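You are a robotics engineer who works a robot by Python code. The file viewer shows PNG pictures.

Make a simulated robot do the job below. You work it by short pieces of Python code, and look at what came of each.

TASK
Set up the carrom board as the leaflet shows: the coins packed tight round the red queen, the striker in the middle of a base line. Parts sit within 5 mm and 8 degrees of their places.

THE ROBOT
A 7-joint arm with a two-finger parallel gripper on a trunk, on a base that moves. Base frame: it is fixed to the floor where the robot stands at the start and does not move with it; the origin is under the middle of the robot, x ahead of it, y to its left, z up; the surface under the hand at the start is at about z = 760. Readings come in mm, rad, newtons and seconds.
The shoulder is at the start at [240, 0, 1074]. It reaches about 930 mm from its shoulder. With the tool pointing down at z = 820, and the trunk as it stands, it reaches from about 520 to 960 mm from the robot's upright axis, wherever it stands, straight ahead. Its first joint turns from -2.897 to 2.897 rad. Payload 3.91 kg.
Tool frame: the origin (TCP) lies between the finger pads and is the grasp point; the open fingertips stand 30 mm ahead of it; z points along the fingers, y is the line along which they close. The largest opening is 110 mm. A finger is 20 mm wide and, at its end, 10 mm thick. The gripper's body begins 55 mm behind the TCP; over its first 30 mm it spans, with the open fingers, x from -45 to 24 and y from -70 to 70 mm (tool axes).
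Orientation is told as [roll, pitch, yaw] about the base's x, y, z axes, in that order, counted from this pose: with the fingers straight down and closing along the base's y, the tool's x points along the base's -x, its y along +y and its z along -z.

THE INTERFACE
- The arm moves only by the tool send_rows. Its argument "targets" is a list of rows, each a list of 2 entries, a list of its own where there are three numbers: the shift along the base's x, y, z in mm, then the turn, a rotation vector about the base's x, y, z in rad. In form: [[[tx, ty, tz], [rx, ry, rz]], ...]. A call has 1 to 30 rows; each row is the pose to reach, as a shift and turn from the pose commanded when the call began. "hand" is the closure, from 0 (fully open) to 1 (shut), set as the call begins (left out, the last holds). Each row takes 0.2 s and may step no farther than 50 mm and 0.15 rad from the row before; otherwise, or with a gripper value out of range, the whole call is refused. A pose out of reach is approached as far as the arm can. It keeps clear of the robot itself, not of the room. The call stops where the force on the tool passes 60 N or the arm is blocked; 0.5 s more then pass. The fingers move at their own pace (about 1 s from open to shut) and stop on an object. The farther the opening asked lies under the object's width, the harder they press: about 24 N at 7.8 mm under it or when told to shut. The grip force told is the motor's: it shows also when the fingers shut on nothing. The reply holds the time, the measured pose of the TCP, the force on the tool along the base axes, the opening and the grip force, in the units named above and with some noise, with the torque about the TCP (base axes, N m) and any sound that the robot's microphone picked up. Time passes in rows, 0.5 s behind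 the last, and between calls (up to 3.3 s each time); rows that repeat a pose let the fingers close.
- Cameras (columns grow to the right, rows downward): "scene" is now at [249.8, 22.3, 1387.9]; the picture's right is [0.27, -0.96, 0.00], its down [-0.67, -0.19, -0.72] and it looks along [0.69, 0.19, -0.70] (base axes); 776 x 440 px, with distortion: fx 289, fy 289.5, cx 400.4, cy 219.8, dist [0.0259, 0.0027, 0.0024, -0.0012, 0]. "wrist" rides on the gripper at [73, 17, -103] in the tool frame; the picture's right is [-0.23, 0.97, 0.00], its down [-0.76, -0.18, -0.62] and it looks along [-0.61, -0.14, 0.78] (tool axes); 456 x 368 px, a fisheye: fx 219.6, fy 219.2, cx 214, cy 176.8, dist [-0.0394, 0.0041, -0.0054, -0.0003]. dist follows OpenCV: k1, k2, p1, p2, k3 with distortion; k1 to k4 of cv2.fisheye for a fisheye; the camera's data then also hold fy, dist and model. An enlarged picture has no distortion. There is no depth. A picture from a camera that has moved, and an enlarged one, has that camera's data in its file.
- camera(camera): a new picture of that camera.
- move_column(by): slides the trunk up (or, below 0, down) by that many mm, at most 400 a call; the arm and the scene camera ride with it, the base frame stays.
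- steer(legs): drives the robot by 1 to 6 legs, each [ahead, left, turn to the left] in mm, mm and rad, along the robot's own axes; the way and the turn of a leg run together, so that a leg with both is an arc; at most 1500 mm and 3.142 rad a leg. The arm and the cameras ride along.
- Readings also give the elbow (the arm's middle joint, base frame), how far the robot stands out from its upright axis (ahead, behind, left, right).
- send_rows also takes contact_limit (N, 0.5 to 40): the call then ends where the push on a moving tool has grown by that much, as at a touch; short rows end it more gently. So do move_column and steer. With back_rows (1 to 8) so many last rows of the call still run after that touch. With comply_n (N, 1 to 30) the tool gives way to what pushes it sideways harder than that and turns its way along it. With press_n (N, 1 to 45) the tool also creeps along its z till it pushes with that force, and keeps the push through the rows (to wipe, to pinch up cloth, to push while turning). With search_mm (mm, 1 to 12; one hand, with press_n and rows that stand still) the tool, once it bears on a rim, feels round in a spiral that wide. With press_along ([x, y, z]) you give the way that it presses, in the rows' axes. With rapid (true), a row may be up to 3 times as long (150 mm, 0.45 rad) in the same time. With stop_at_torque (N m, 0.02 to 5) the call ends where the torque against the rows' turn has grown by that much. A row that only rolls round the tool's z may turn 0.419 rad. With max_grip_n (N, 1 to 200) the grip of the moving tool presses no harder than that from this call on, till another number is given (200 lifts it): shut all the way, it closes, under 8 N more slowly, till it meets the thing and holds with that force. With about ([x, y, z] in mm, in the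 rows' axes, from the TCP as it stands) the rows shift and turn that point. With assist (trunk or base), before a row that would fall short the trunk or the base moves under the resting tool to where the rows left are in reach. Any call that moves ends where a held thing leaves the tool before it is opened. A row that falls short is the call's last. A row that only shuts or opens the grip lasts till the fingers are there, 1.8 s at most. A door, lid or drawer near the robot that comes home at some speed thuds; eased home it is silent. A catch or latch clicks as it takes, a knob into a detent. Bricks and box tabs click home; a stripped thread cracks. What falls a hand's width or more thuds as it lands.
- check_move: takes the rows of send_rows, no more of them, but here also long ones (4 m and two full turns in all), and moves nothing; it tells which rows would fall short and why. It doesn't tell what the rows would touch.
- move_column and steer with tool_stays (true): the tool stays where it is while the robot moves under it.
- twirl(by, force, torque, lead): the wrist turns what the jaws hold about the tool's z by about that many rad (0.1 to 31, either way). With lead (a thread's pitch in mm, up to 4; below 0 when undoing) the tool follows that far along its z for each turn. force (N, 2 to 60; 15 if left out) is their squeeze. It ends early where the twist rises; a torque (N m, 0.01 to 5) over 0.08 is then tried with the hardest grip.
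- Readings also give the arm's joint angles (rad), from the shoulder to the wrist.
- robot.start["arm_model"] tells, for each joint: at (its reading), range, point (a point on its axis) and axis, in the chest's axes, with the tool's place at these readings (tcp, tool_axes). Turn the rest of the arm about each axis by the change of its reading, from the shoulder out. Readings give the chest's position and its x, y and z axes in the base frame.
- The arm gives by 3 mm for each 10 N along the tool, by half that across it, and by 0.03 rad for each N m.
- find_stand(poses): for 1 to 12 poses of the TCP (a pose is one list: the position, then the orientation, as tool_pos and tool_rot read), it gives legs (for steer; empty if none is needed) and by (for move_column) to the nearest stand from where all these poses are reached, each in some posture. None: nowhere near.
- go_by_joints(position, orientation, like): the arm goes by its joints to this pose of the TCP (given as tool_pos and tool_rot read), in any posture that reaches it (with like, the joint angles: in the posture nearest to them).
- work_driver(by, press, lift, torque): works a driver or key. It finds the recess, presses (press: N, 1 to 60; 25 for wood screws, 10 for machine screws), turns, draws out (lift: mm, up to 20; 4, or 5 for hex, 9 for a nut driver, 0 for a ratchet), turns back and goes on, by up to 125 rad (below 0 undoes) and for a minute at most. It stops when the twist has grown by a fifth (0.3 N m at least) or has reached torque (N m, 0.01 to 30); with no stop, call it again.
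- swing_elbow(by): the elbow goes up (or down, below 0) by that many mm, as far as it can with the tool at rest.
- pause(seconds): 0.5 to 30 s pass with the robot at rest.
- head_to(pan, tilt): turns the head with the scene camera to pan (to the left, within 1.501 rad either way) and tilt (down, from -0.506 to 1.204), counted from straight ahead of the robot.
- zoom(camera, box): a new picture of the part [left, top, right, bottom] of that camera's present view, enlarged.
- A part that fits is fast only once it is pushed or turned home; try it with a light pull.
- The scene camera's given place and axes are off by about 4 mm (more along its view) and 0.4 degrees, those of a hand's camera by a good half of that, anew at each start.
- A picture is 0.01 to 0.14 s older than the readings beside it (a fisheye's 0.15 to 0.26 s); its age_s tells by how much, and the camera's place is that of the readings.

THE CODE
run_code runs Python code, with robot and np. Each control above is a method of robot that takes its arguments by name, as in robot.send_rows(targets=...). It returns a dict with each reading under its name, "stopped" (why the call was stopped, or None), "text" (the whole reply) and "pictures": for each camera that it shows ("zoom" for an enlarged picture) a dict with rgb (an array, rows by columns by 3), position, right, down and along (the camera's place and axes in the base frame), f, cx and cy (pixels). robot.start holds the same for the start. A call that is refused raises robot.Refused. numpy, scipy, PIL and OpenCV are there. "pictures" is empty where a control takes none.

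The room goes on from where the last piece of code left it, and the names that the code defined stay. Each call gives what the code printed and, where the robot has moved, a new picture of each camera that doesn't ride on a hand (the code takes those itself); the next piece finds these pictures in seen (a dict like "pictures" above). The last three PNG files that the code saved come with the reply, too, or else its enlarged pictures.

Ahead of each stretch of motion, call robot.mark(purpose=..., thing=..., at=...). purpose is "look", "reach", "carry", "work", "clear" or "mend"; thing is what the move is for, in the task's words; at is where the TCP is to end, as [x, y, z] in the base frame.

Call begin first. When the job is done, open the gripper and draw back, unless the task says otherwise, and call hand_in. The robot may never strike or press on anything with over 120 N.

Request:
begin()

```text
The code runs in /workdir/runs/start0.
t: 0.0
tool_pos: [645.4, -95.0, 1041.8]
tool_rot: [-0.001, 0.003, 0.001]
contact_force: [-1.1, -0.2, -0.9]
wrist_torque: [-0.03, -0.02, 0.01]
grip_width: 109.9
finger_force: 0.1
joint angles: [1.203, 1.639, -1.145, 1.991, -1.323, 1.929, -2.293]
elbow: [397.4, -324.3, 1112.4]
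trunk travel left (down, up): [-589.0, 94.0]
robot x, y, heading: [2.0, -2.0, -0.002]
stands out: [697.0, 340.0, 340.0, 393.0]
chest position: [140.0, -1.2, 1073.5]
chest axes: [[1.0, 0.0, 0.0], [0.0, 1.0, 0.0], [0.0, 0.0, 1.0]]
head pan, tilt: [0.272, 0.771]
at 0 s; pictures: scene
```

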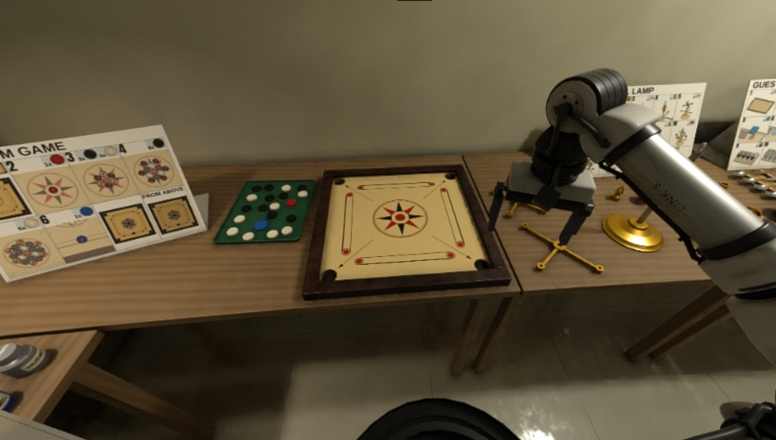

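```python
from PIL import Image
import cv2
def save(p,name):
    Image.fromarray(p['rgb']).save(name)
print(robot.start.keys())
z1=robot.zoom(camera='scene',box=[0,115,220,290])['pictures']['zoom']
z2=robot.zoom(camera='scene',box=[205,165,325,255])['pictures']['zoom']
z3=robot.zoom(camera='scene',box=[290,150,520,310])['pictures']['zoom']
for z in (z1,z2,z3): print({k:(v if k!='rgb' else v.shape) for k,v in z.items()})
print({k:(v if k!='rgb' else v.shape) for k,v in robot.start['pictures']['scene'].items()})
print(robot.start['arm_model'])
```

```text
dict_keys(['stopped', 'text', 't', 'tool_pos', 'tool_rot', 'contact_force', 'wrist_torque', 'grip_width', 'finger_force', 'joint angles', 'elbow', 'trunk travel left (down, up)', 'robot x, y, heading', 'stands out', 'chest position', 'chest axes', 'head pan, tilt', 'pictures', 'arm_model'])
{'position': array([ 249.8,   22.3, 1387.9]), 'right': array([ 0.2682, -0.9634,  0.    ]), 'down': array([-0.6714, -0.1869, -0.7172]), 'along': array([ 0.6909,  0.1923, -0.6969]), 'f': 742.0, 'cx': 977.8, 'cy': 265.8, 'age_s': 0.113, 'rgb': (443, 776, 3)}
{'position': array([ 249.8,   22.3, 1387.9]), 'right': array([ 0.2682, -0.9634,  0.    ]), 'down': array([-0.6714, -0.1869, -0.7172]), 'along': array([ 0.6909,  0.1923, -0.6969]), 'f': 1427.9, 'cx': 1049.3, 'cy': 269.7, 'age_s': 0.113, 'rgb': (443, 776, 3)}
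{'position': array([ 249.8,   22.3, 1387.9]), 'right': array([ 0.2682, -0.9634,  0.    ]), 'down': array([-0.6714, -0.1869, -0.7172]), 'along': array([ 0.6909,  0.1923, -0.6969]), 'f': 802.5, 'cx': 374.8, 'cy': 193.5, 'age_s': 0.113, 'rgb': (443, 776, 3)}
{'position': array([ 249.8,   22.3, 1387.9]), 'right': array([ 0.2682, -0.9634,  0.    ]), 'down': array([-0.6714, -0.1869, -0.7172]), 'along': array([ 0.6909,  0.1923, -0.6969]), 'f': 289.0, 'cx': 400.4, 'cy': 219.8, 'fy': 289.5, 'dist': array([ 0.0259,  0.0027,  0.0024, -0.0012,  0.    ]), 'model': 'radial', 'age_s': 0.113, 'rgb': (440, 776, 3)}
{'at': [1.2034, 1.63834, -1.14424, 1.99055, -1.32244, 1.92911, -2.29406], 'range': [[-2.86234, 2.86234], [-1.15192, 2.16421], [-2.56563, 2.56563], [0.03491, 2.56563], [-2.86234, 2.86234], [-2.00713, 2.00713], [-3.00197, 3.00197]], 'point': [[100.0, 0.0, 100.0], [100.0, 0.0, 0.0], [138.7, -100.6, 7.3], [258.7, -322.7, 38.8], [353.8, -266.8, 87.2], [505.7, -95.0, 172.7], [505.6, -95.0, 102.7]], 'axis': [[0.0, 0.0, -1.0], [-0.9332, -0.3592, 0.0], [0.3584, -0.9311, 0.0674], [-0.4081, -0.0913, 0.9083], [0.6206, 0.7019, 0.3494], [-0.7493, 0.6623, 0.0005], [-0.0013, -0.0007, -1.0]], 'slides': [False, False, False, False, False, False, False], 'tcp': [505.4, -95.1, -32.3], 'tool_axes': [[-1.0, 0.0005, 0.0013], [0.0005, 1.0, -0.0007], [-0.0013, -0.0007, -1.0]]}
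at 0 s; pictures: 002_zoom.png, 003_zoom.png, 004_zoom.png
```

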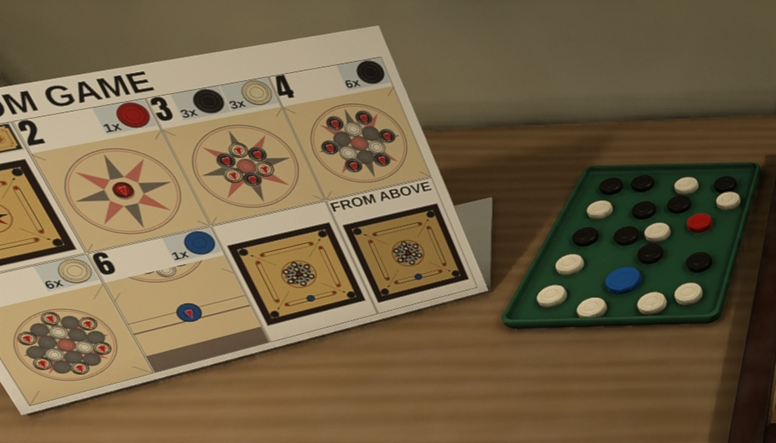

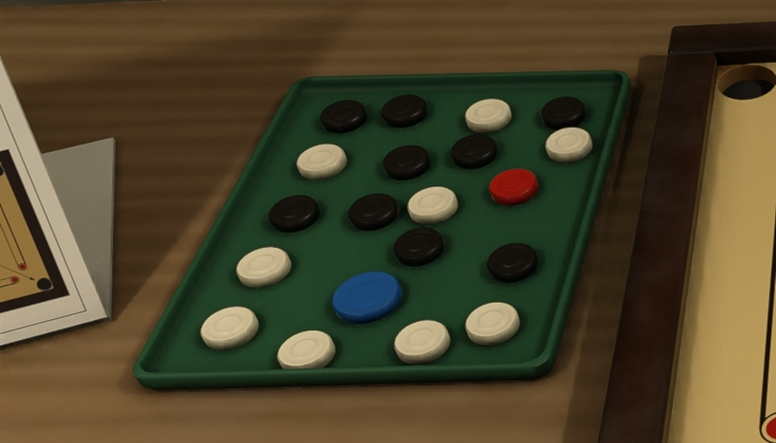

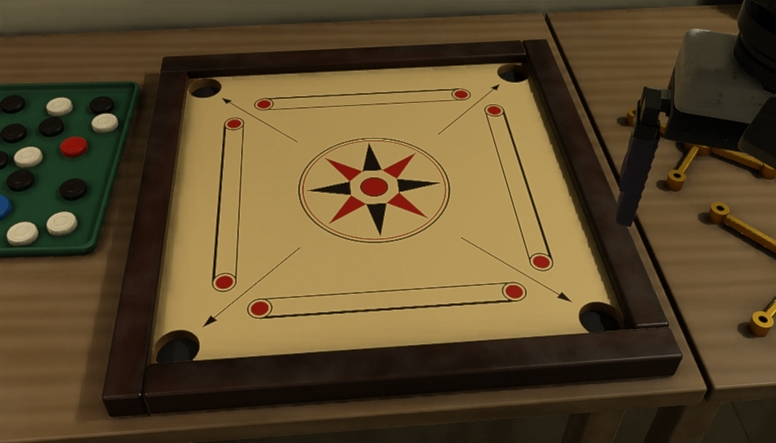

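```python
Z0={'tray':z2,'board':z3,'scene':robot.start['pictures']['scene']}
Z0['centre']=robot.zoom(camera='scene',box=[350,185,450,250])['pictures']['zoom']
robot.mark(purpose='look',thing='leaflet',at=[645.4,-95,1041.8])
r=robot.head_to(pan=0.75,tilt=0.7)
print(r['text'])
print(r['pictures'].keys())
```

```text
t: 1.3
tool_pos: [645.4, -95.0, 1041.8]
tool_rot: [-0.001, 0.003, 0.001]
contact_force: [0.9, 0.5, -0.1]
wrist_torque: [-0.03, 0.0, 0.01]
grip_width: 109.9
finger_force: 0.0
joint angles: [1.203, 1.639, -1.145, 1.991, -1.323, 1.929, -2.293]
elbow: [397.4, -324.3, 1112.4]
trunk travel left (down, up): [-589.0, 94.0]
robot x, y, heading: [2.0, -2.0, -0.002]
stands out: [697.0, 340.0, 340.0, 393.0]
chest position: [140.0, -1.2, 1073.5]
chest axes: [[1.0, 0.0, 0.0], [0.0, 1.0, 0.0], [0.0, 0.0, 1.0]]
head pan, tilt: [0.749, 0.698]
dict_keys([])
at 1 s; pictures: scene, 005_zoom.png
```

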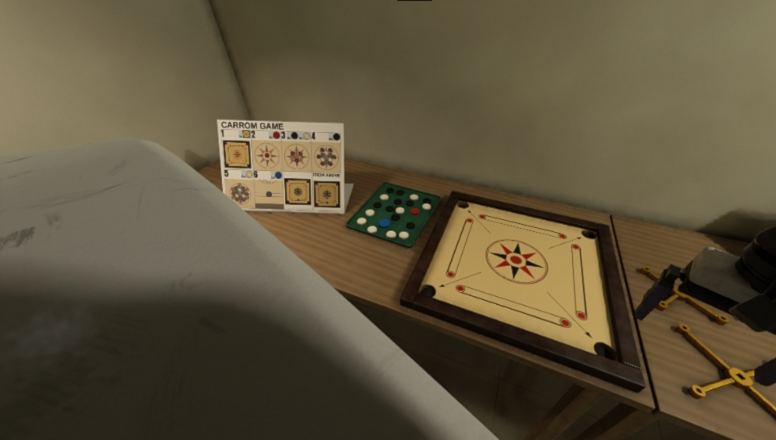

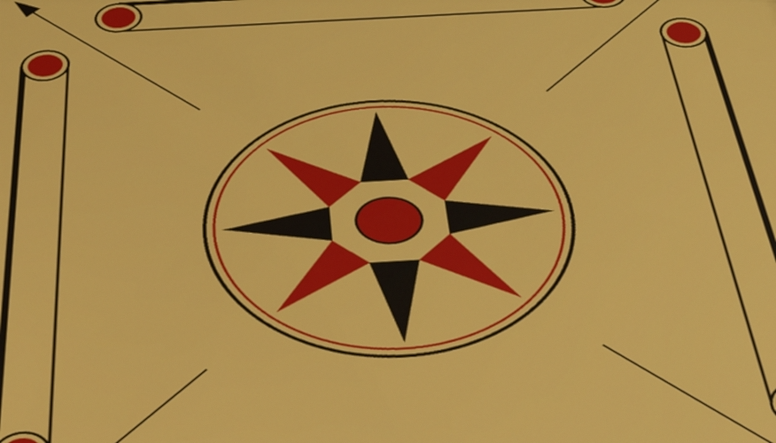

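```python
Z1={'scene':seen['scene']}
def zoom(box,cam='scene'):
    return robot.zoom(camera=cam,box=box)['pictures']['zoom']
Z1['leaf']=zoom([205,112,355,220])
Z1['l1']=zoom([275,128,348,174])
Z1['l2']=zoom([275,168,348,214])
```

```text
at 1 s; pictures: 008_zoom.png, 009_zoom.png, 010_zoom.png
```

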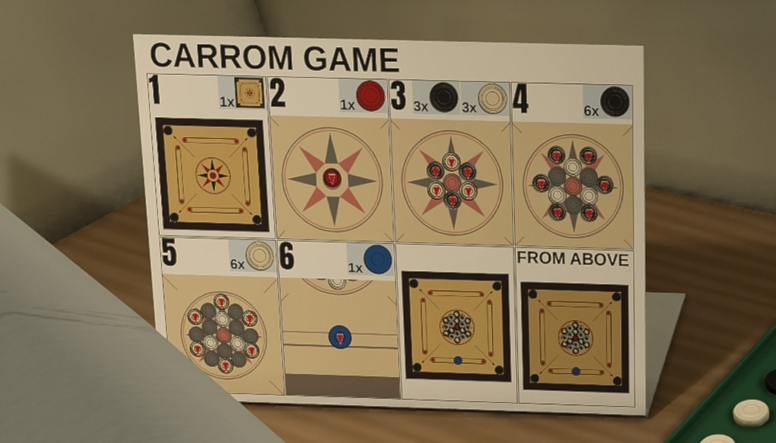

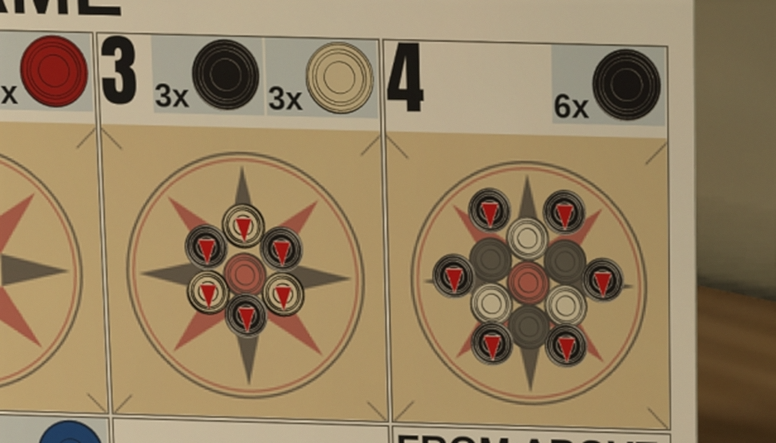

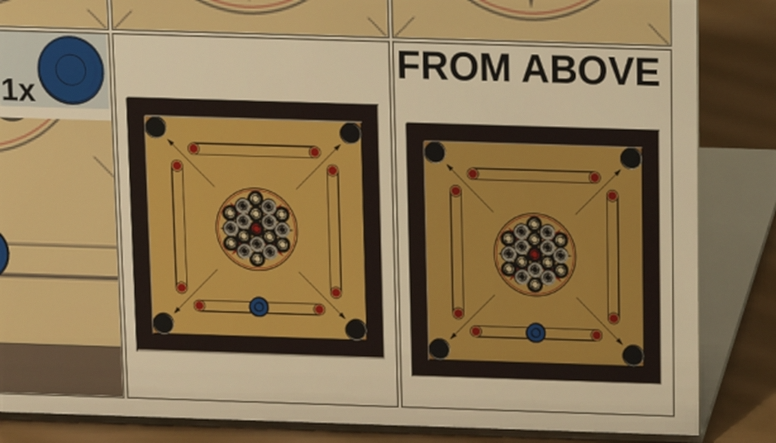

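```python
Z1['l3']=zoom([220,168,290,212])
Z1['l4']=zoom([308,178,344,210])
Z1['l5']=zoom([220,128,285,172])
```

```text
at 1 s; pictures: 011_zoom.png, 012_zoom.png, 013_zoom.png
```

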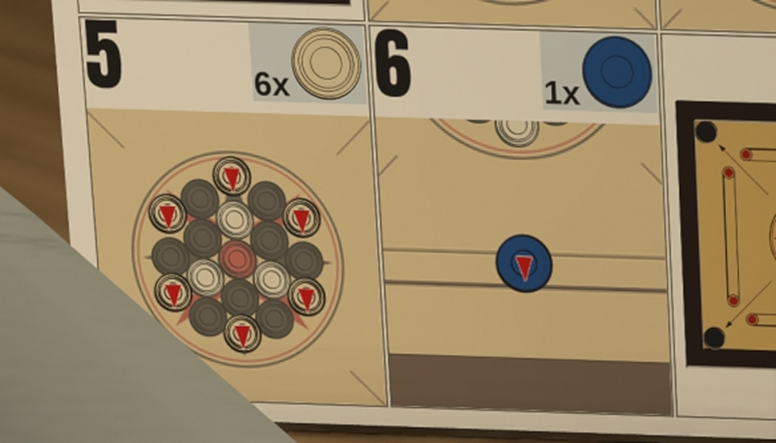

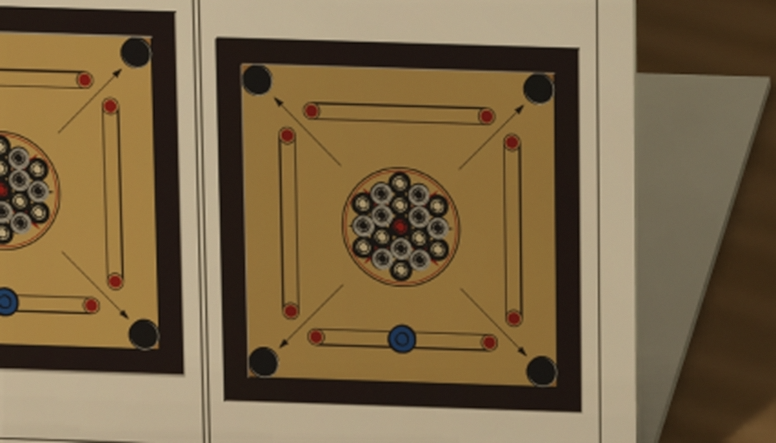

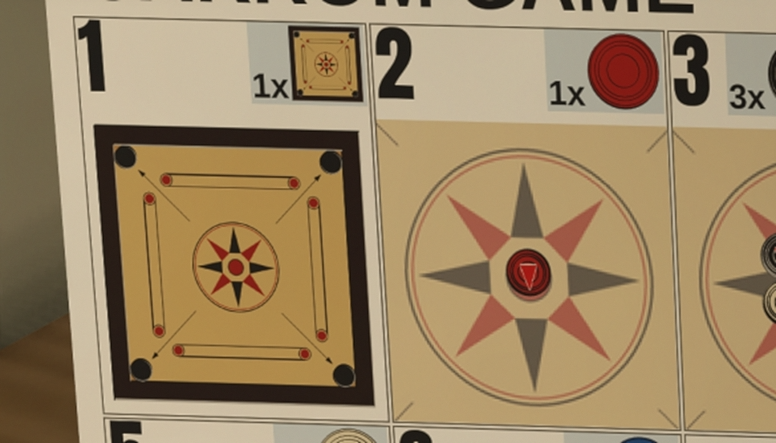

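```python
def ray(p,u,v):
    u=np.atleast_1d(u).astype(float);v=np.atleast_1d(v).astype(float)
    fx=p['f'];fy=p.get('fy',fx)
    K=np.array([[fx,0,p['cx']],[0,fy,p['cy']],[0,0,1.]])
    pts=np.stack([u,v],-1).reshape(-1,1,2)
    if 'dist' in p and p.get('model')=='fisheye':
        n=cv2.fisheye.undistortPoints(pts,K,np.array(p['dist'],float)[:4]).reshape(-1,2)
    elif 'dist' in p:
        n=cv2.undistortPoints(pts,K,np.array(p['dist'],float)).reshape(-1,2)
    else:
        n=np.stack([(u-p['cx'])/fx,(v-p['cy'])/fy],-1)
    d=n[:,:1]*p['right']+n[:,1:]*p['down']+p['along']
    return d/np.linalg.norm(d,axis=1,keepdims=True)
def hit(p,u,v,z):
    d=ray(p,u,v); o=np.array(p['position'])
    return (o+d*((z-o[2])/d[:,2:3])).squeeze()
def proj(p,P):
    P=np.atleast_2d(P).astype(float)-p['position']
    c=np.stack([P@p['right'],P@p['down'],P@p['along']],-1)
    fx=p['f'];fy=p.get('fy',fx)
    if p.get('model')=='fisheye':
        r=np.hypot(c[:,0],c[:,1]);th=np.arctan2(r,c[:,2]);k=p['dist']
        td=th*(1+k[0]*th**2+k[1]*th**4+k[2]*th**6+k[3]*th**8)
        x=c[:,0]*td/np.maximum(r,1e-9);y=c[:,1]*td/np.maximum(r,1e-9)
    else:
        x=c[:,0]/c[:,2];y=c[:,1]/c[:,2]
        if 'dist' in p:
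            k1,k2,p1,p2,k3=p['dist'];r2=x*x+y*y;g=1+k1*r2+k2*r2**2+k3*r2**3
            x,y=x*g+2*p1*x*y+p2*(r2+2*x*x),y*g+p1*(r2+2*y*y)+2*p2*x*y
    return np.stack([fx*x+p['cx'],fy*y+p['cy']],-1)
def topview(p,c,half,z,s=3,interp=cv2.INTER_CUBIC):
    # picture up = +x, picture right = -y
    hx,hy=(half,half) if np.isscalar(half) else half
    i,j=np.mgrid[0:int(2*hx*s),0:int(2*hy*s)]
    P=np.stack([c[0]+hx-i/s,c[1]+hy-j/s,np.full(i.shape,z)],-1).reshape(-1,3)
    uv=proj(p,P).reshape(i.shape+(2,)).astype(np.float32)
    return cv2.remap(p['rgb'],uv[...,0],uv[...,1],interp)
np.set_printoptions(precision=2,suppress=True)
s0=Z0['scene'];s1=Z1['scene']
print(s1['position'])
print('table edge',hit(s0,[0,300,520],[338,318,293],760))
print('side table',hit(s0,[97,0,45],[330,338,415],760))
print('board centre',hit(Z0['centre'],389,220,772))
print('tray',hit(Z0['tray'],[300,628,548,137],[78,72,375,380],765))
print('gray',ray(s0,[0,85],[410,440]),ray(s1,[160,300,497],[143,262,440]))
w=robot.camera(camera='wrist')['pictures']['wrist']
print({k:(v if k!='rgb' else v.shape) for k,v in w.items()})
W0=w
Image.fromarray(w['rgb']).resize((912,736),Image.BICUBIC).save('w.png')
```

```text
[ 232.9   58.5 1394. ]
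table edge [[ 305.58  913.46  760.  ]
 [ 499.67  331.07  760.  ]
 [ 703.12 -157.46  760.  ]]
side table [[364.75 741.67 760.  ]
 [305.58 913.46 760.  ]
 [225.4  672.07 760.  ]]
board centre [870.79 195.85 772.  ]
tray [[913.86 772.07 765.  ]
 [984.36 546.   765.  ]
 [704.42 451.59 765.  ]
 [637.04 679.22 765.  ]]
gray [[-0.04  0.76 -0.65]
 [-0.04  0.66 -0.75]] [[ 0.1   0.94 -0.34]
 [ 0.24  0.67 -0.71]
 [ 0.34 -0.03 -0.94]]
{'position': array([ 573.4,  -76. , 1143.3]), 'right': array([ 0.23,  0.97, -0.  ]), 'down': array([ 0.76, -0.18,  0.62]), 'along': array([ 0.61, -0.14, -0.78]), 'f': 219.6, 'cx': 214.0, 'cy': 176.8, 'fy': 219.2, 'dist': array([-0.04,  0.  , -0.01, -0.  ]), 'model': 'fisheye', 'age_s': 0.166, 'rgb': (368, 456, 3)}
at 1 s; pictures: w.png
```

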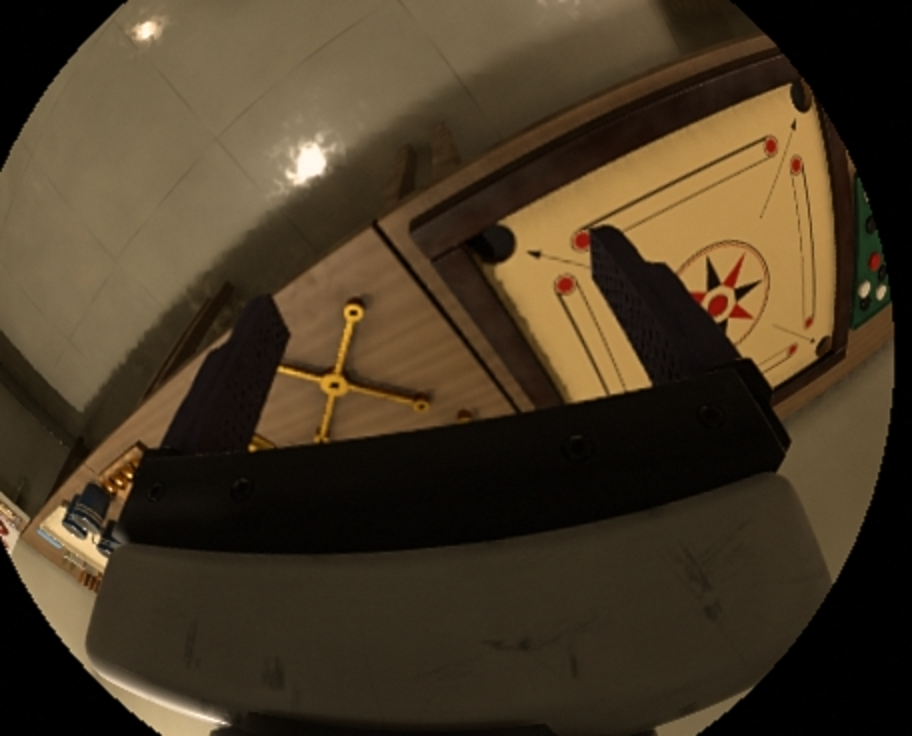

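```python
a=topview(Z0['tray'],[810,612],190,770,s=2.5)
Image.fromarray(a).save('a.png')
b=topview(Z0['board'],[871,196],330,772,s=1.5)
Image.fromarray(b).save('b.png')
poses=[[900,730,795,0,0,0.35],[945,570,795,0,0,0.35],[680,650,795,0,0,0.35],[871,196,800,0,0,0.35],[871,196,800,0,0,1.9],[871,196,800,0,0,-1.2],[720,140,800,0,0,0.35],[900,730,795,0,0,1.9],[900,730,860,0,0,-1.2]]
print(robot.find_stand(poses=poses))
Z1['hand']=zoom([620,220,776,380])
save(Z1['hand'],'c.png')
```

```text
{'stopped': None, 'text': 'legs: [[225.0, 375.0, 0.0]]\nby: 0.0', 'legs': [[225.0, 375.0, 0.0]], 'by': 0.0, 'pictures': {}}
at 1 s; pictures: scene, a.png, b.png, c.png
```

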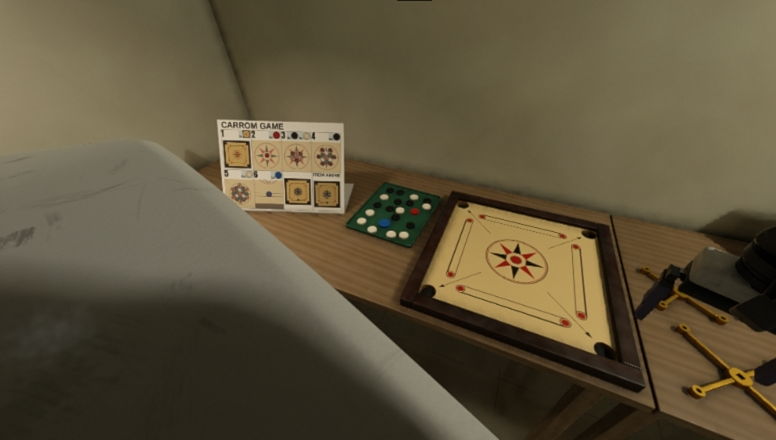

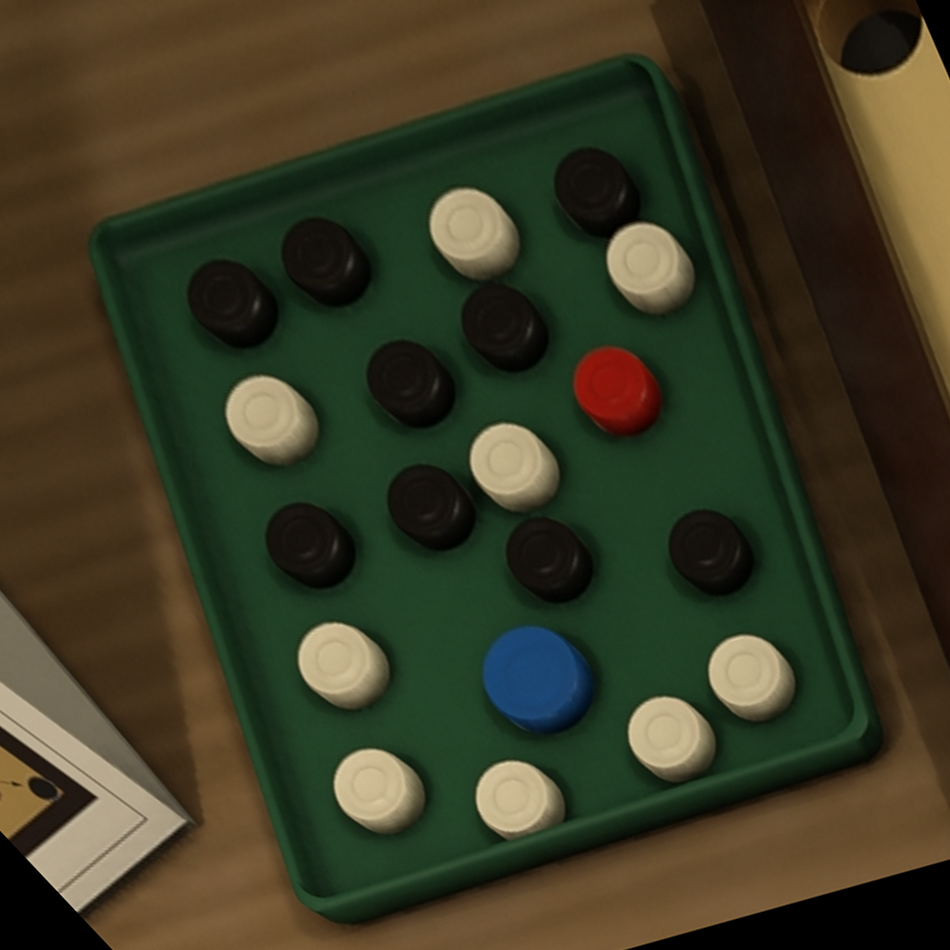

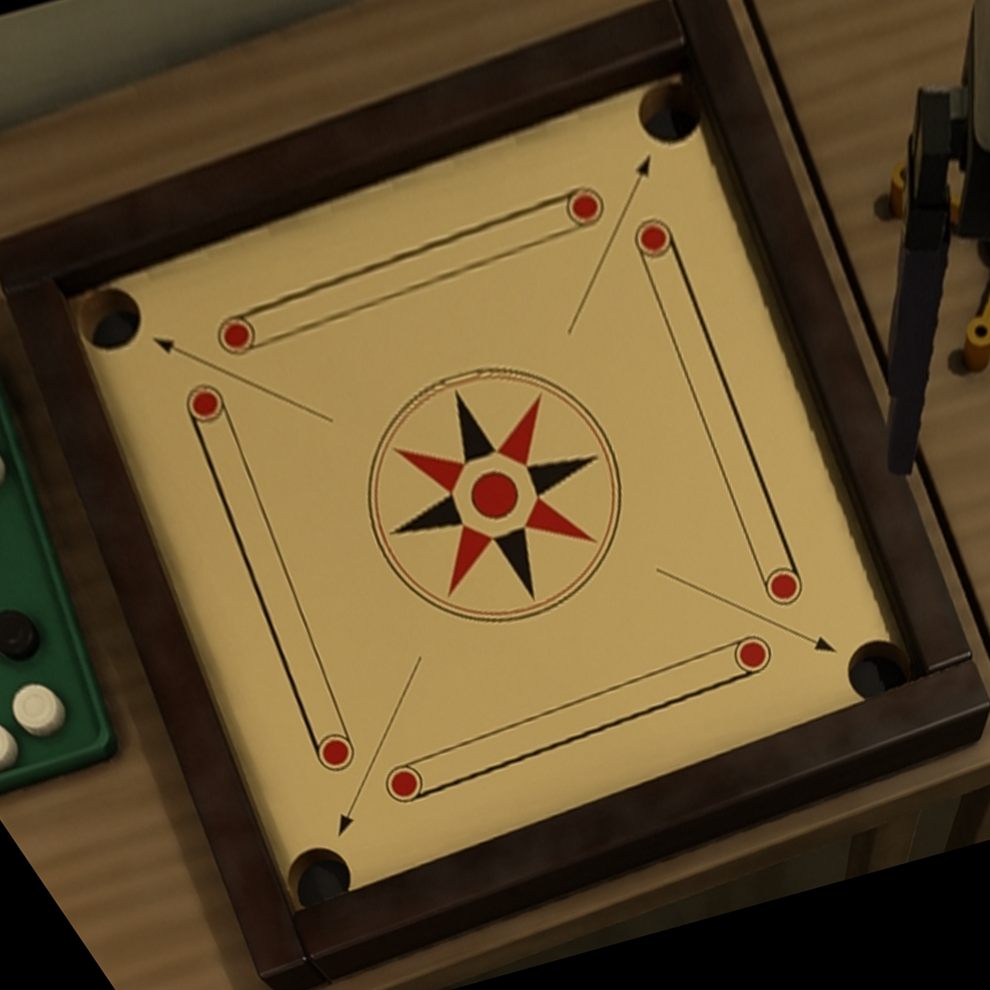

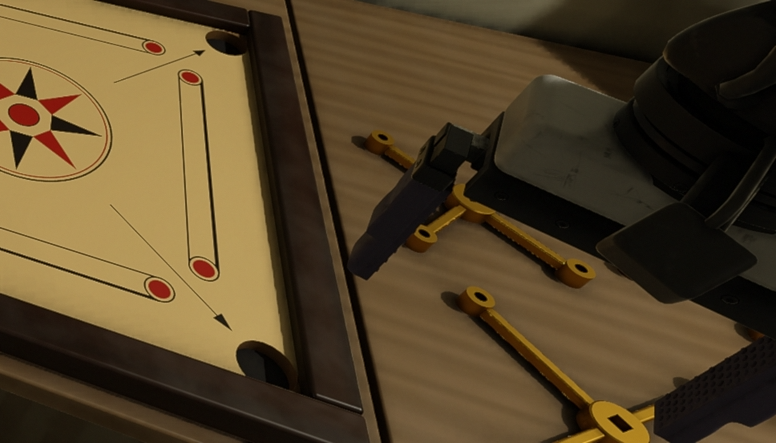

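```python
f1=zoom([70,130,170,240],'wrist')
f2=zoom([275,95,385,205],'wrist')
f3=zoom([625,265,695,325])
F0={'f1':f1,'f2':f2,'f3':f3}
r0=robot.camera(camera='wrist');print(r0['text'])
print(r0['pictures']['wrist']['dist'].tolist(), r0['pictures']['wrist']['right'].tolist())
```

```text
taken
[-0.0394, 0.0041, -0.0054, -0.0003] [0.2275, 0.9737, -0.0001]
at 1 s; pictures: 018_zoom.png, 019_zoom.png, 020_zoom.png
```

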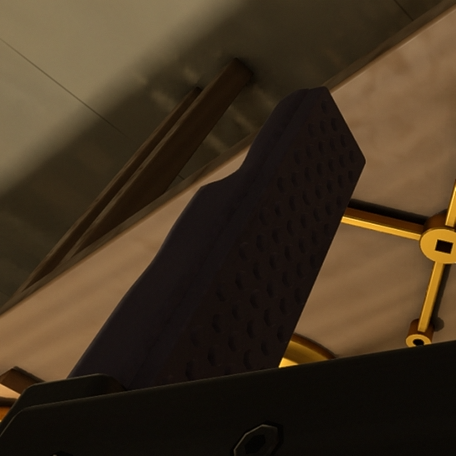

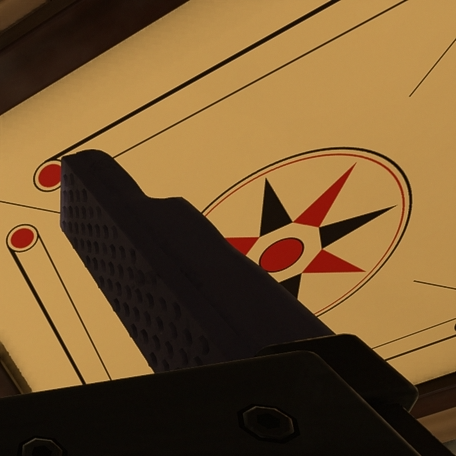

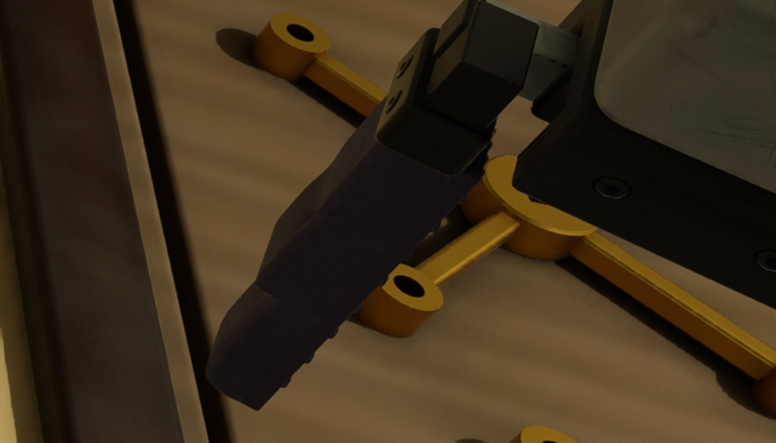

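```python
from scipy.spatial.transform import Rotation as Rot
from scipy.optimize import least_squares
R0=np.diag([-1.,1,-1])
def Rtool(rpy): return Rot.from_euler('xyz',rpy).as_matrix()@R0
am=robot.start['arm_model']
AT=np.array(am['at']);RG=np.array(am['range']);PT=np.array(am['point']);AX=np.array(am['axis'])
def fk(q):
    R=np.eye(3);t=np.zeros(3);pts=[]
    for i in range(7):
        pts.append(R@PT[i]+t)
        Ri=Rot.from_rotvec(AX[i]*(q[i]-AT[i])).as_matrix()
        t=t+R@(PT[i]-Ri@PT[i]);R=R@Ri
    return R@np.array(am['tcp'])+t,R@np.array(am['tool_axes']).T,np.array(pts)
def ik(p,R,q0,w=1.0):
    def f(q):
        a,b,_=fk(q)
        return np.r_[a-p,300*Rot.from_matrix(b@R.T).as_rotvec(),w*(q-q0)[:6]]
    s=least_squares(f,np.clip(q0,RG[:,0]+1e-3,RG[:,1]-1e-3),bounds=(RG[:,0],RG[:,1]))
    return s.x,np.linalg.norm(s.fun[:6])
TH=np.radians(20.4);ea=np.array([np.cos(TH),np.sin(TH)]);el=np.array([-ea[1],ea[0]])
targets={'farL':[880,712],'farR':[926,566],'nearL':[686,653],'nearR':[733,503],'ctr':[871,196],'ctrR':[900,115],'ctrN':[790,165],'str':[721,140]}
for (a_,l_,hd,dz) in [(190,120,TH,0),(210,140,TH,0),(210,140,TH,-60)]:
    b=a_*ea+l_*el;print('stand',b,hd,dz)
    Rz=Rot.from_euler('z',hd).as_matrix()
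    ch=np.r_[b,0]+Rz@np.array([138,0,1073.5+dz])
    for k,t in targets.items():
        q,e=ik(Rz.T@(np.r_[t,795]-ch),Rz.T@Rtool([0,0,TH]),AT)
        print(k,q,round(e,1),fk(q)[2][3],round(np.linalg.norm(t-b)))
# finger overlay
def overlay_fingers(p,pos,rot,wd,sc=2):
    im=cv2.resize(p['rgb'],None,fx=sc,fy=sc,interpolation=cv2.INTER_CUBIC)
    im=(255*(im/255.)**0.6).astype(np.uint8)
    R=Rtool(rot)
    for s in (-1,1):
        c=np.array([[-10,s*wd/2,30],[10,s*wd/2,30],[10,s*(wd/2+10),30],[-10,s*(wd/2+10),30]])
        uv=(proj(p,c@R.T+pos)+.5)*sc-.5
        cv2.polylines(im,[np.round(uv*16).astype(np.int32)],True,(0,255,0),1,cv2.LINE_AA,4)
    return im
st=robot.start
Image.fromarray(np.hstack([overlay_fingers(f,np.array(st['tool_pos']),st['tool_rot'],110,1.5) for f in (f1,f2)])).save('a.png')
Image.fromarray(overlay_fingers(f3,np.array(st['tool_pos']),st['tool_rot'],110,1)).save('b.png')
```

```text
stand [136.25 178.7 ] 0.3560471674068432 0
farL [ 0.04  1.43 -1.5   0.78 -1.72  1.52 -2.4 ] 0.0 [457.6   22.35 -49.52] 915
farR [ 0.43  1.4  -1.51  1.12 -1.75  1.55 -2.45] 0.0 [ 437.86 -114.72  -59.29] 880
nearL [ 0.37  1.35 -1.58  1.75 -1.79  1.61 -1.76] 0.0 [440.33 -93.94 -78.59] 726
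nearR [ 0.8   1.34 -1.62  1.99 -1.8   1.62 -1.95] 0.0 [ 369.57 -225.79  -84.71] 679
ctr [ 1.36  1.35 -1.57  1.73 -1.79  1.6  -2.78] 0.0 [ 208.16 -336.29  -77.69] 735
ctrR [ 1.4   1.37 -1.55  1.54 -1.77  1.58 -3.  ] 0.0 [ 194.35 -341.78  -71.48] 766
ctrN [ 1.6   1.35 -1.63  2.   -1.79  1.61 -2.73] 0.0 [ 125.86 -351.77  -80.09] 654
str [ 1.81  1.37 -1.68  2.2  -1.8   1.6  -2.74] 0.0 [  52.17 -350.37  -76.  ] 586
stand [148.03 204.42] 0.3560471674068432 0
farL [ 0.16  1.41 -1.51  0.99 -1.74  1.54 -2.31] 0.0 [456.83 -21.38 -55.15] 891
farR [ 0.52  1.39 -1.52  1.25 -1.76  1.56 -2.42] 0.0 [ 425.13 -145.3   -63.26] 858
nearL [ 0.44  1.34 -1.59  1.86 -1.79  1.62 -1.73] 0.0 [ 432.25 -117.17  -81.89] 700
nearR [ 0.88  1.34 -1.63  2.07 -1.81  1.63 -1.95] 0.0 [ 350.55 -246.23  -86.13] 657
ctr [ 1.43  1.35 -1.58  1.76 -1.79  1.6  -2.81] 0.0 [ 184.72 -342.83  -78.21] 723
ctrR [ 1.44  1.58 -1.76  1.57 -1.57  1.38 -3.  ] 4.2 [ 179.99 -352.71   -4.41] 757
ctrN [ 1.67  1.35 -1.63  2.02 -1.79  1.61 -2.79] 0.0 [ 100.31 -352.85  -79.53] 643
str [ 1.88  1.37 -1.69  2.21 -1.8   1.6  -2.81] 0.0 [  25.28 -345.95  -74.57] 577
stand [148.03 204.42] 0.3560471674068432 -60
farL [ 0.17  1.49 -1.47  1.02 -1.69  1.61 -2.3 ] 0.0 [459.97 -25.25 -24.65] 891
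farR [ 0.52  1.47 -1.47  1.27 -1.69  1.63 -2.4 ] 0.0 [ 428.11 -148.75  -32.25] 858
nearL [ 0.43  1.43 -1.51  1.88 -1.68  1.67 -1.71] 0.0 [ 438.93 -117.36  -46.63] 700
nearR [ 0.86  1.42 -1.52  2.09 -1.68  1.69 -1.92] 0.0 [ 358.03 -247.65  -53.97] 657
ctr [ 1.42  1.42 -1.48  1.78 -1.7   1.69 -2.8 ] 0.0 [ 187.8  -347.05  -51.74] 723
ctrR [ 1.46  1.58 -1.61  1.59 -1.57  1.53 -3.  ] 4.1 [ 173.74 -354.1     0.71] 757
ctrN [ 1.66  1.4  -1.5   2.04 -1.69  1.71 -2.77] 0.0 [ 104.33 -356.8   -59.17] 643
str [ 1.87  1.39 -1.52  2.23 -1.68  1.72 -2.79] 0.0 [  29.56 -349.19  -62.72] 577
at 1 s; pictures: a.png, b.png
```

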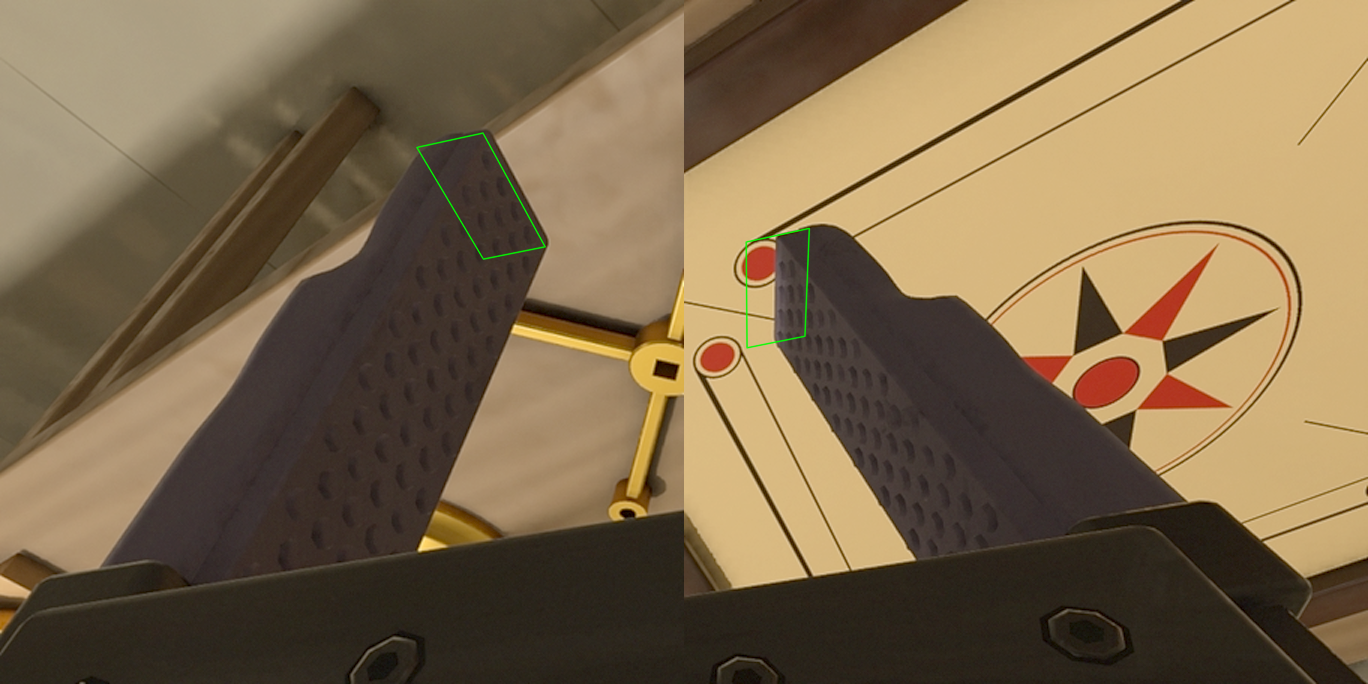

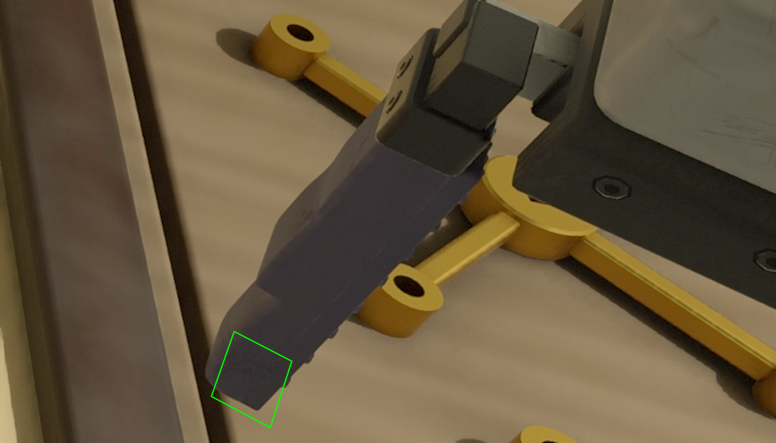

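```python
th=TH+0.002
V=np.array([[np.sin(th)/th,-(1-np.cos(th))/th],[(1-np.cos(th))/th,np.sin(th)/th]])
goal=205*ea+130*el
leg=np.linalg.solve(V,goal-np.array([2,-2]))
print(goal,leg)
robot.mark(purpose='reach',thing='red queen',at=[782,330,1042])
r=robot.steer(legs=[[float(leg[0]),float(leg[1]),float(th)]])
print(r['text'])
r=robot.head_to(pan=0.0,tilt=0.85)
print(r['text']);last=r
```

```text
[146.83 193.3 ] [178.24 167.29]
t: 3.5
tool_pos: [785.7, 326.5, 1041.6]
tool_rot: [-0.001, 0.002, 0.354]
contact_force: [-0.1, 1.3, 0.2]
wrist_torque: [-0.01, -0.03, 0.01]
grip_width: 109.9
finger_force: 0.1
joint angles: [1.203, 1.639, -1.145, 1.991, -1.323, 1.929, -2.293]
elbow: [631.8, 29.4, 1109.8]
trunk travel left (down, up): [-589.0, 94.0]
robot x, y, heading: [150.7, 193.5, 0.347]
stands out: [697.0, 340.0, 340.0, 393.0]
chest position: [278.2, 240.0, 1072.8]
chest axes: [[0.9384, 0.3456, -0.0003], [-0.3456, 0.9384, -0.0002], [0.0002, 0.0003, 1.0]]
head pan, tilt: [0.749, 0.698]
t: 5.0
tool_pos: [785.8, 326.7, 1041.8]
tool_rot: [0.001, 0.002, 0.354]
contact_force: [0.1, -0.8, 0.8]
wrist_torque: [0.02, -0.04, -0.01]
grip_width: 109.9
finger_force: 0.1
joint angles: [1.203, 1.639, -1.145, 1.991, -1.323, 1.929, -2.293]
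elbow: [634.3, 27.6, 1111.2]
trunk travel left (down, up): [-589.0, 94.0]
robot x, y, heading: [151.0, 193.9, 0.347]
stands out: [697.0, 340.0, 340.0, 393.0]
chest position: [278.2, 240.2, 1072.8]
chest axes: [[0.9383, 0.3457, 0.0], [-0.3457, 0.9383, 0.0], [0.0, 0.0, 1.0]]
head pan, tilt: [0.003, 0.85]
at 5 s; pictures: scene
```

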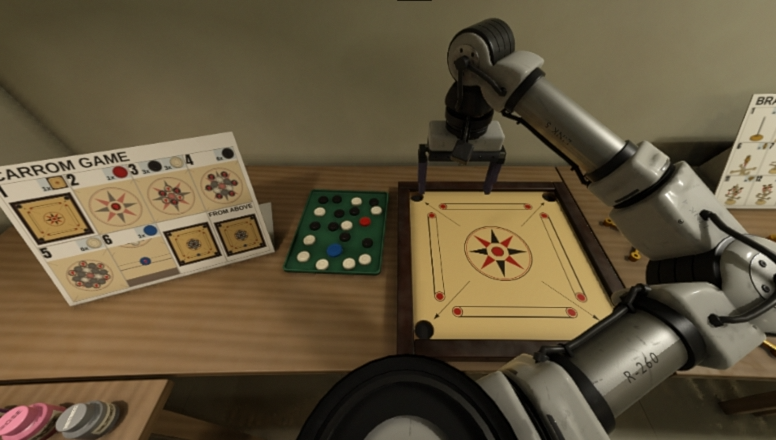

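```python
Z2={'scene':seen['scene']}
Z2['board']=zoom([395,180,625,345])
Z2['centre']=zoom([455,222,542,285])
Z2['tray']=zoom([280,186,392,276])
Z2['tray1']=zoom([300,190,385,238])
Z2['tray2']=zoom([290,228,380,274])
w=robot.camera(camera='wrist')['pictures']['wrist'];W1=w
Image.fromarray(w['rgb']).resize((912,736),Image.BICUBIC).save('w.png')
save(Z2['board'],'a.png');save(Z2['tray'],'b.png')
print({k:(v if k!='rgb' else v.shape) for k,v in Z2['scene'].items()})
```

```text
{'position': array([ 381.4,  278.4, 1381.5]), 'right': array([ 0.35, -0.94,  0.  ]), 'down': array([-0.7 , -0.26, -0.66]), 'along': array([ 0.62,  0.23, -0.75]), 'f': 289.0, 'cx': 400.4, 'cy': 219.8, 'fy': 289.5, 'dist': array([ 0.03,  0.  ,  0.  , -0.  ,  0.  ]), 'model': 'radial', 'age_s': 0.134, 'rgb': (440, 776, 3)}
at 5 s; pictures: w.png, a.png, b.png
```

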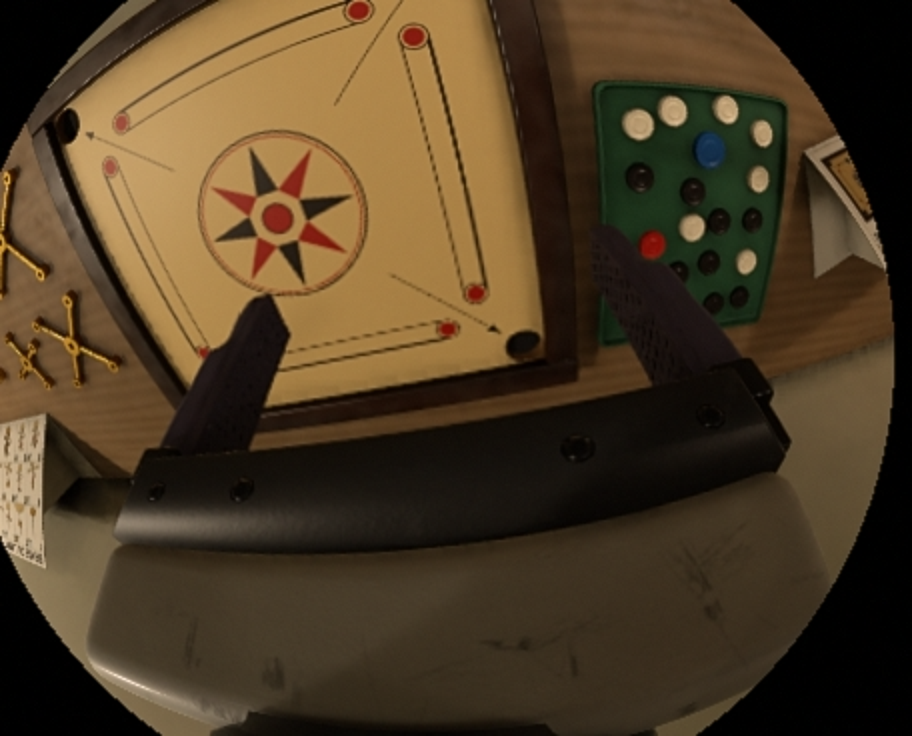

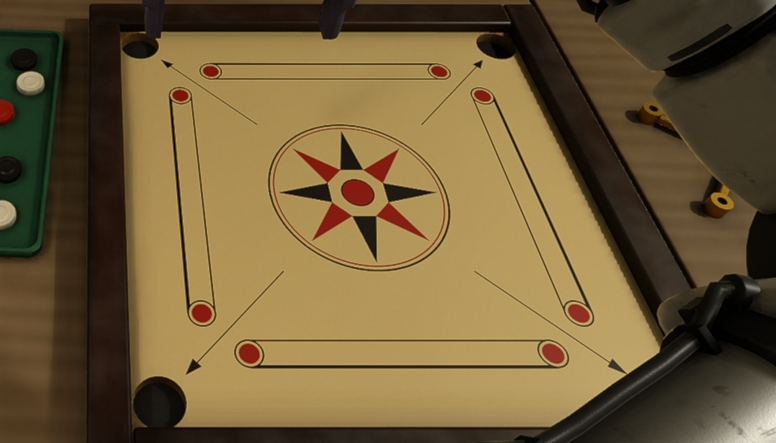

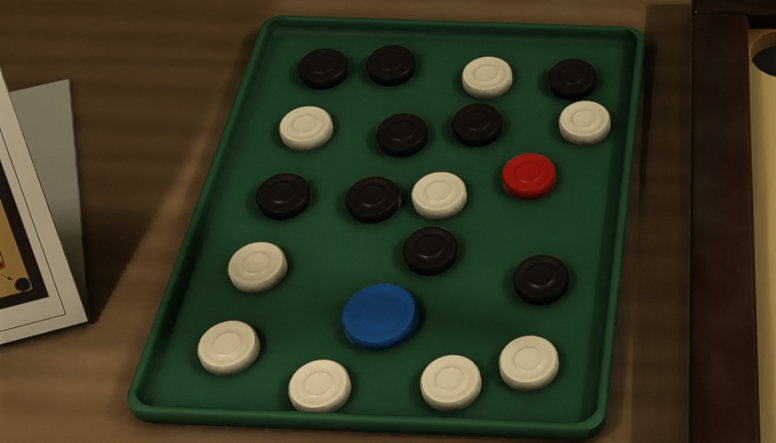

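```python
from scipy import ndimage as ndi
def cam(c): return robot.camera(camera=c)['pictures'][c]
def zoom_at(c,full,P,rad):
    ang=np.linspace(0,2*np.pi,16,endpoint=False)
    uv=proj(full,np.array(P)+rad*np.stack([np.cos(ang),np.sin(ang),0*ang],-1))
    H,Wd=full['rgb'].shape[:2]
    b=[max(0,uv[:,0].min()),max(0,uv[:,1].min()),min(Wd,uv[:,0].max()),min(H,uv[:,1].max())]
    if b[2]-b[0]<6 or b[3]-b[1]<6: return None
    try: return zoom([int(b[0]),int(b[1]),int(np.ceil(b[2])),int(np.ceil(b[3]))],c)
    except robot.Refused as e:
        print('refused',e);return None
def red_dot(p,P,rad,half=28,s=5):
    t=topview(p,P,half,P[2],s).astype(float)
    red=(t[...,0]-t[...,1])/(t[...,0]+t[...,1]+15)
    m=ndi.binary_opening(red>0.33,iterations=6)
    lab,n=ndi.label(m)
    best=None
    for k in range(1,n+1):
        mk=lab==k;A=mk.sum()/s/s
        if abs(np.sqrt(A/np.pi)-rad)<0.15*rad:
            cs=max(cv2.findContours(mk.astype(np.uint8),cv2.RETR_EXTERNAL,cv2.CHAIN_APPROX_NONE)[0],key=len)[:,0,:]
            i,j=ndi.center_of_mass(mk)
            rr=np.hypot(cs[:,0]-j,cs[:,1]-i)/s
            if rr.std()<0.35: best=(np.array([P[0]+half-i/s,P[1]+half-j/s,P[2]]),np.sqrt(A/np.pi))
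    return best
DOT=np.array([[0,0],[1,1],[1,-1],[-1,1],[-1,-1],[1,1],[1,-1],[-1,1],[-1,-1]],float)
def dots(B):
    x,y,z,th,A,Bb=B
    d=DOT.copy();d[1:5]*=[A,Bb];d[5:]*=[Bb,A]
    c,s=np.cos(th),np.sin(th)
    return np.stack([x+c*d[:,0]-s*d[:,1],y+s*d[:,0]+c*d[:,1],np.full(9,z)],-1)
BRD=np.array([871,196,772,TH,160,124.])
def meta(p): return {k:v for k,v in p.items() if k!='rgb'}
OBS=[]  # (camera, view id, point id, position, axes, direction in camera axes)
def add_obs(c,vid,pid,p,P):
    A=np.stack([p['right'],p['down'],p['along']],1)
    d=P-p['position'];d=np.linalg.solve(A,d);d/=np.linalg.norm(d)
    OBS.append((c,vid,pid,np.array(p['position']),A,d))
def scan_dots(c,vid,verbose=True):
    full=cam(c)
    for k,P in enumerate(dots(BRD)):
        z=zoom_at(c,full,P,30)
        if z is None: continue
        r=red_dot(z,P,14.5 if k==0 else 8.5)
        if r is not None:
            add_obs(c,vid,k,z,r[0])
            if verbose: print(c,k,r[0],r[0]-P,round(r[1],2),z['f'])
scan_dots('scene','s2');scan_dots('wrist','w1')
```

```text
scene 0 [868.9  194.73 772.  ] [-2.1  -1.27  0.  ] 14.52 4710.1
scene 1 [974.91 366.25 772.  ] [-2.83 -1.74  0.  ] 8.43 4710.1
scene 2 [1060.51  134.53  772.  ] [-3.68 -1.02  0.  ] 8.39 4710.1
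scene 3 [676.88 254.99 772.  ] [-0.94 -1.47  0.  ] 8.45 4616.4
scene 4 [763.    23.21 772.  ] [-1.25 -0.79  0.  ] 8.34 4603.3
scene 5 [929.53 387.09 772.  ] [-1.92 -2.1   0.  ] 8.44 4710.1
scene 6 [1039.69   89.06  772.  ] [-3.31 -0.19  0.  ] 8.39 4710.1
scene 7 [697.73 300.59 772.  ] [-1.28 -2.15  0.  ] 8.45 4710.1
scene 8 [808.34   2.57 772.  ] [-2.21 -0.25  0.  ] 8.35 4710.1
wrist 0 [864.92 196.25 772.  ] [-6.08  0.25  0.  ] 14.69 1701.1
wrist 1 [972.33 371.4  772.  ] [-5.42  3.4   0.  ] 8.64 1701.1
wrist 3 [668.64 257.02 772.  ] [-9.17  0.56  0.  ] 8.63 1553.0
wrist 5 [925.85 392.46 772.  ] [-5.6   3.27  0.  ] 8.66 1701.1
wrist 7 [689.72 303.6  772.  ] [-9.28  0.85  0.  ] 8.66 1511.3
at 5 s; pictures: 048_zoom.png, 049_zoom.png, 050_zoom.png
```

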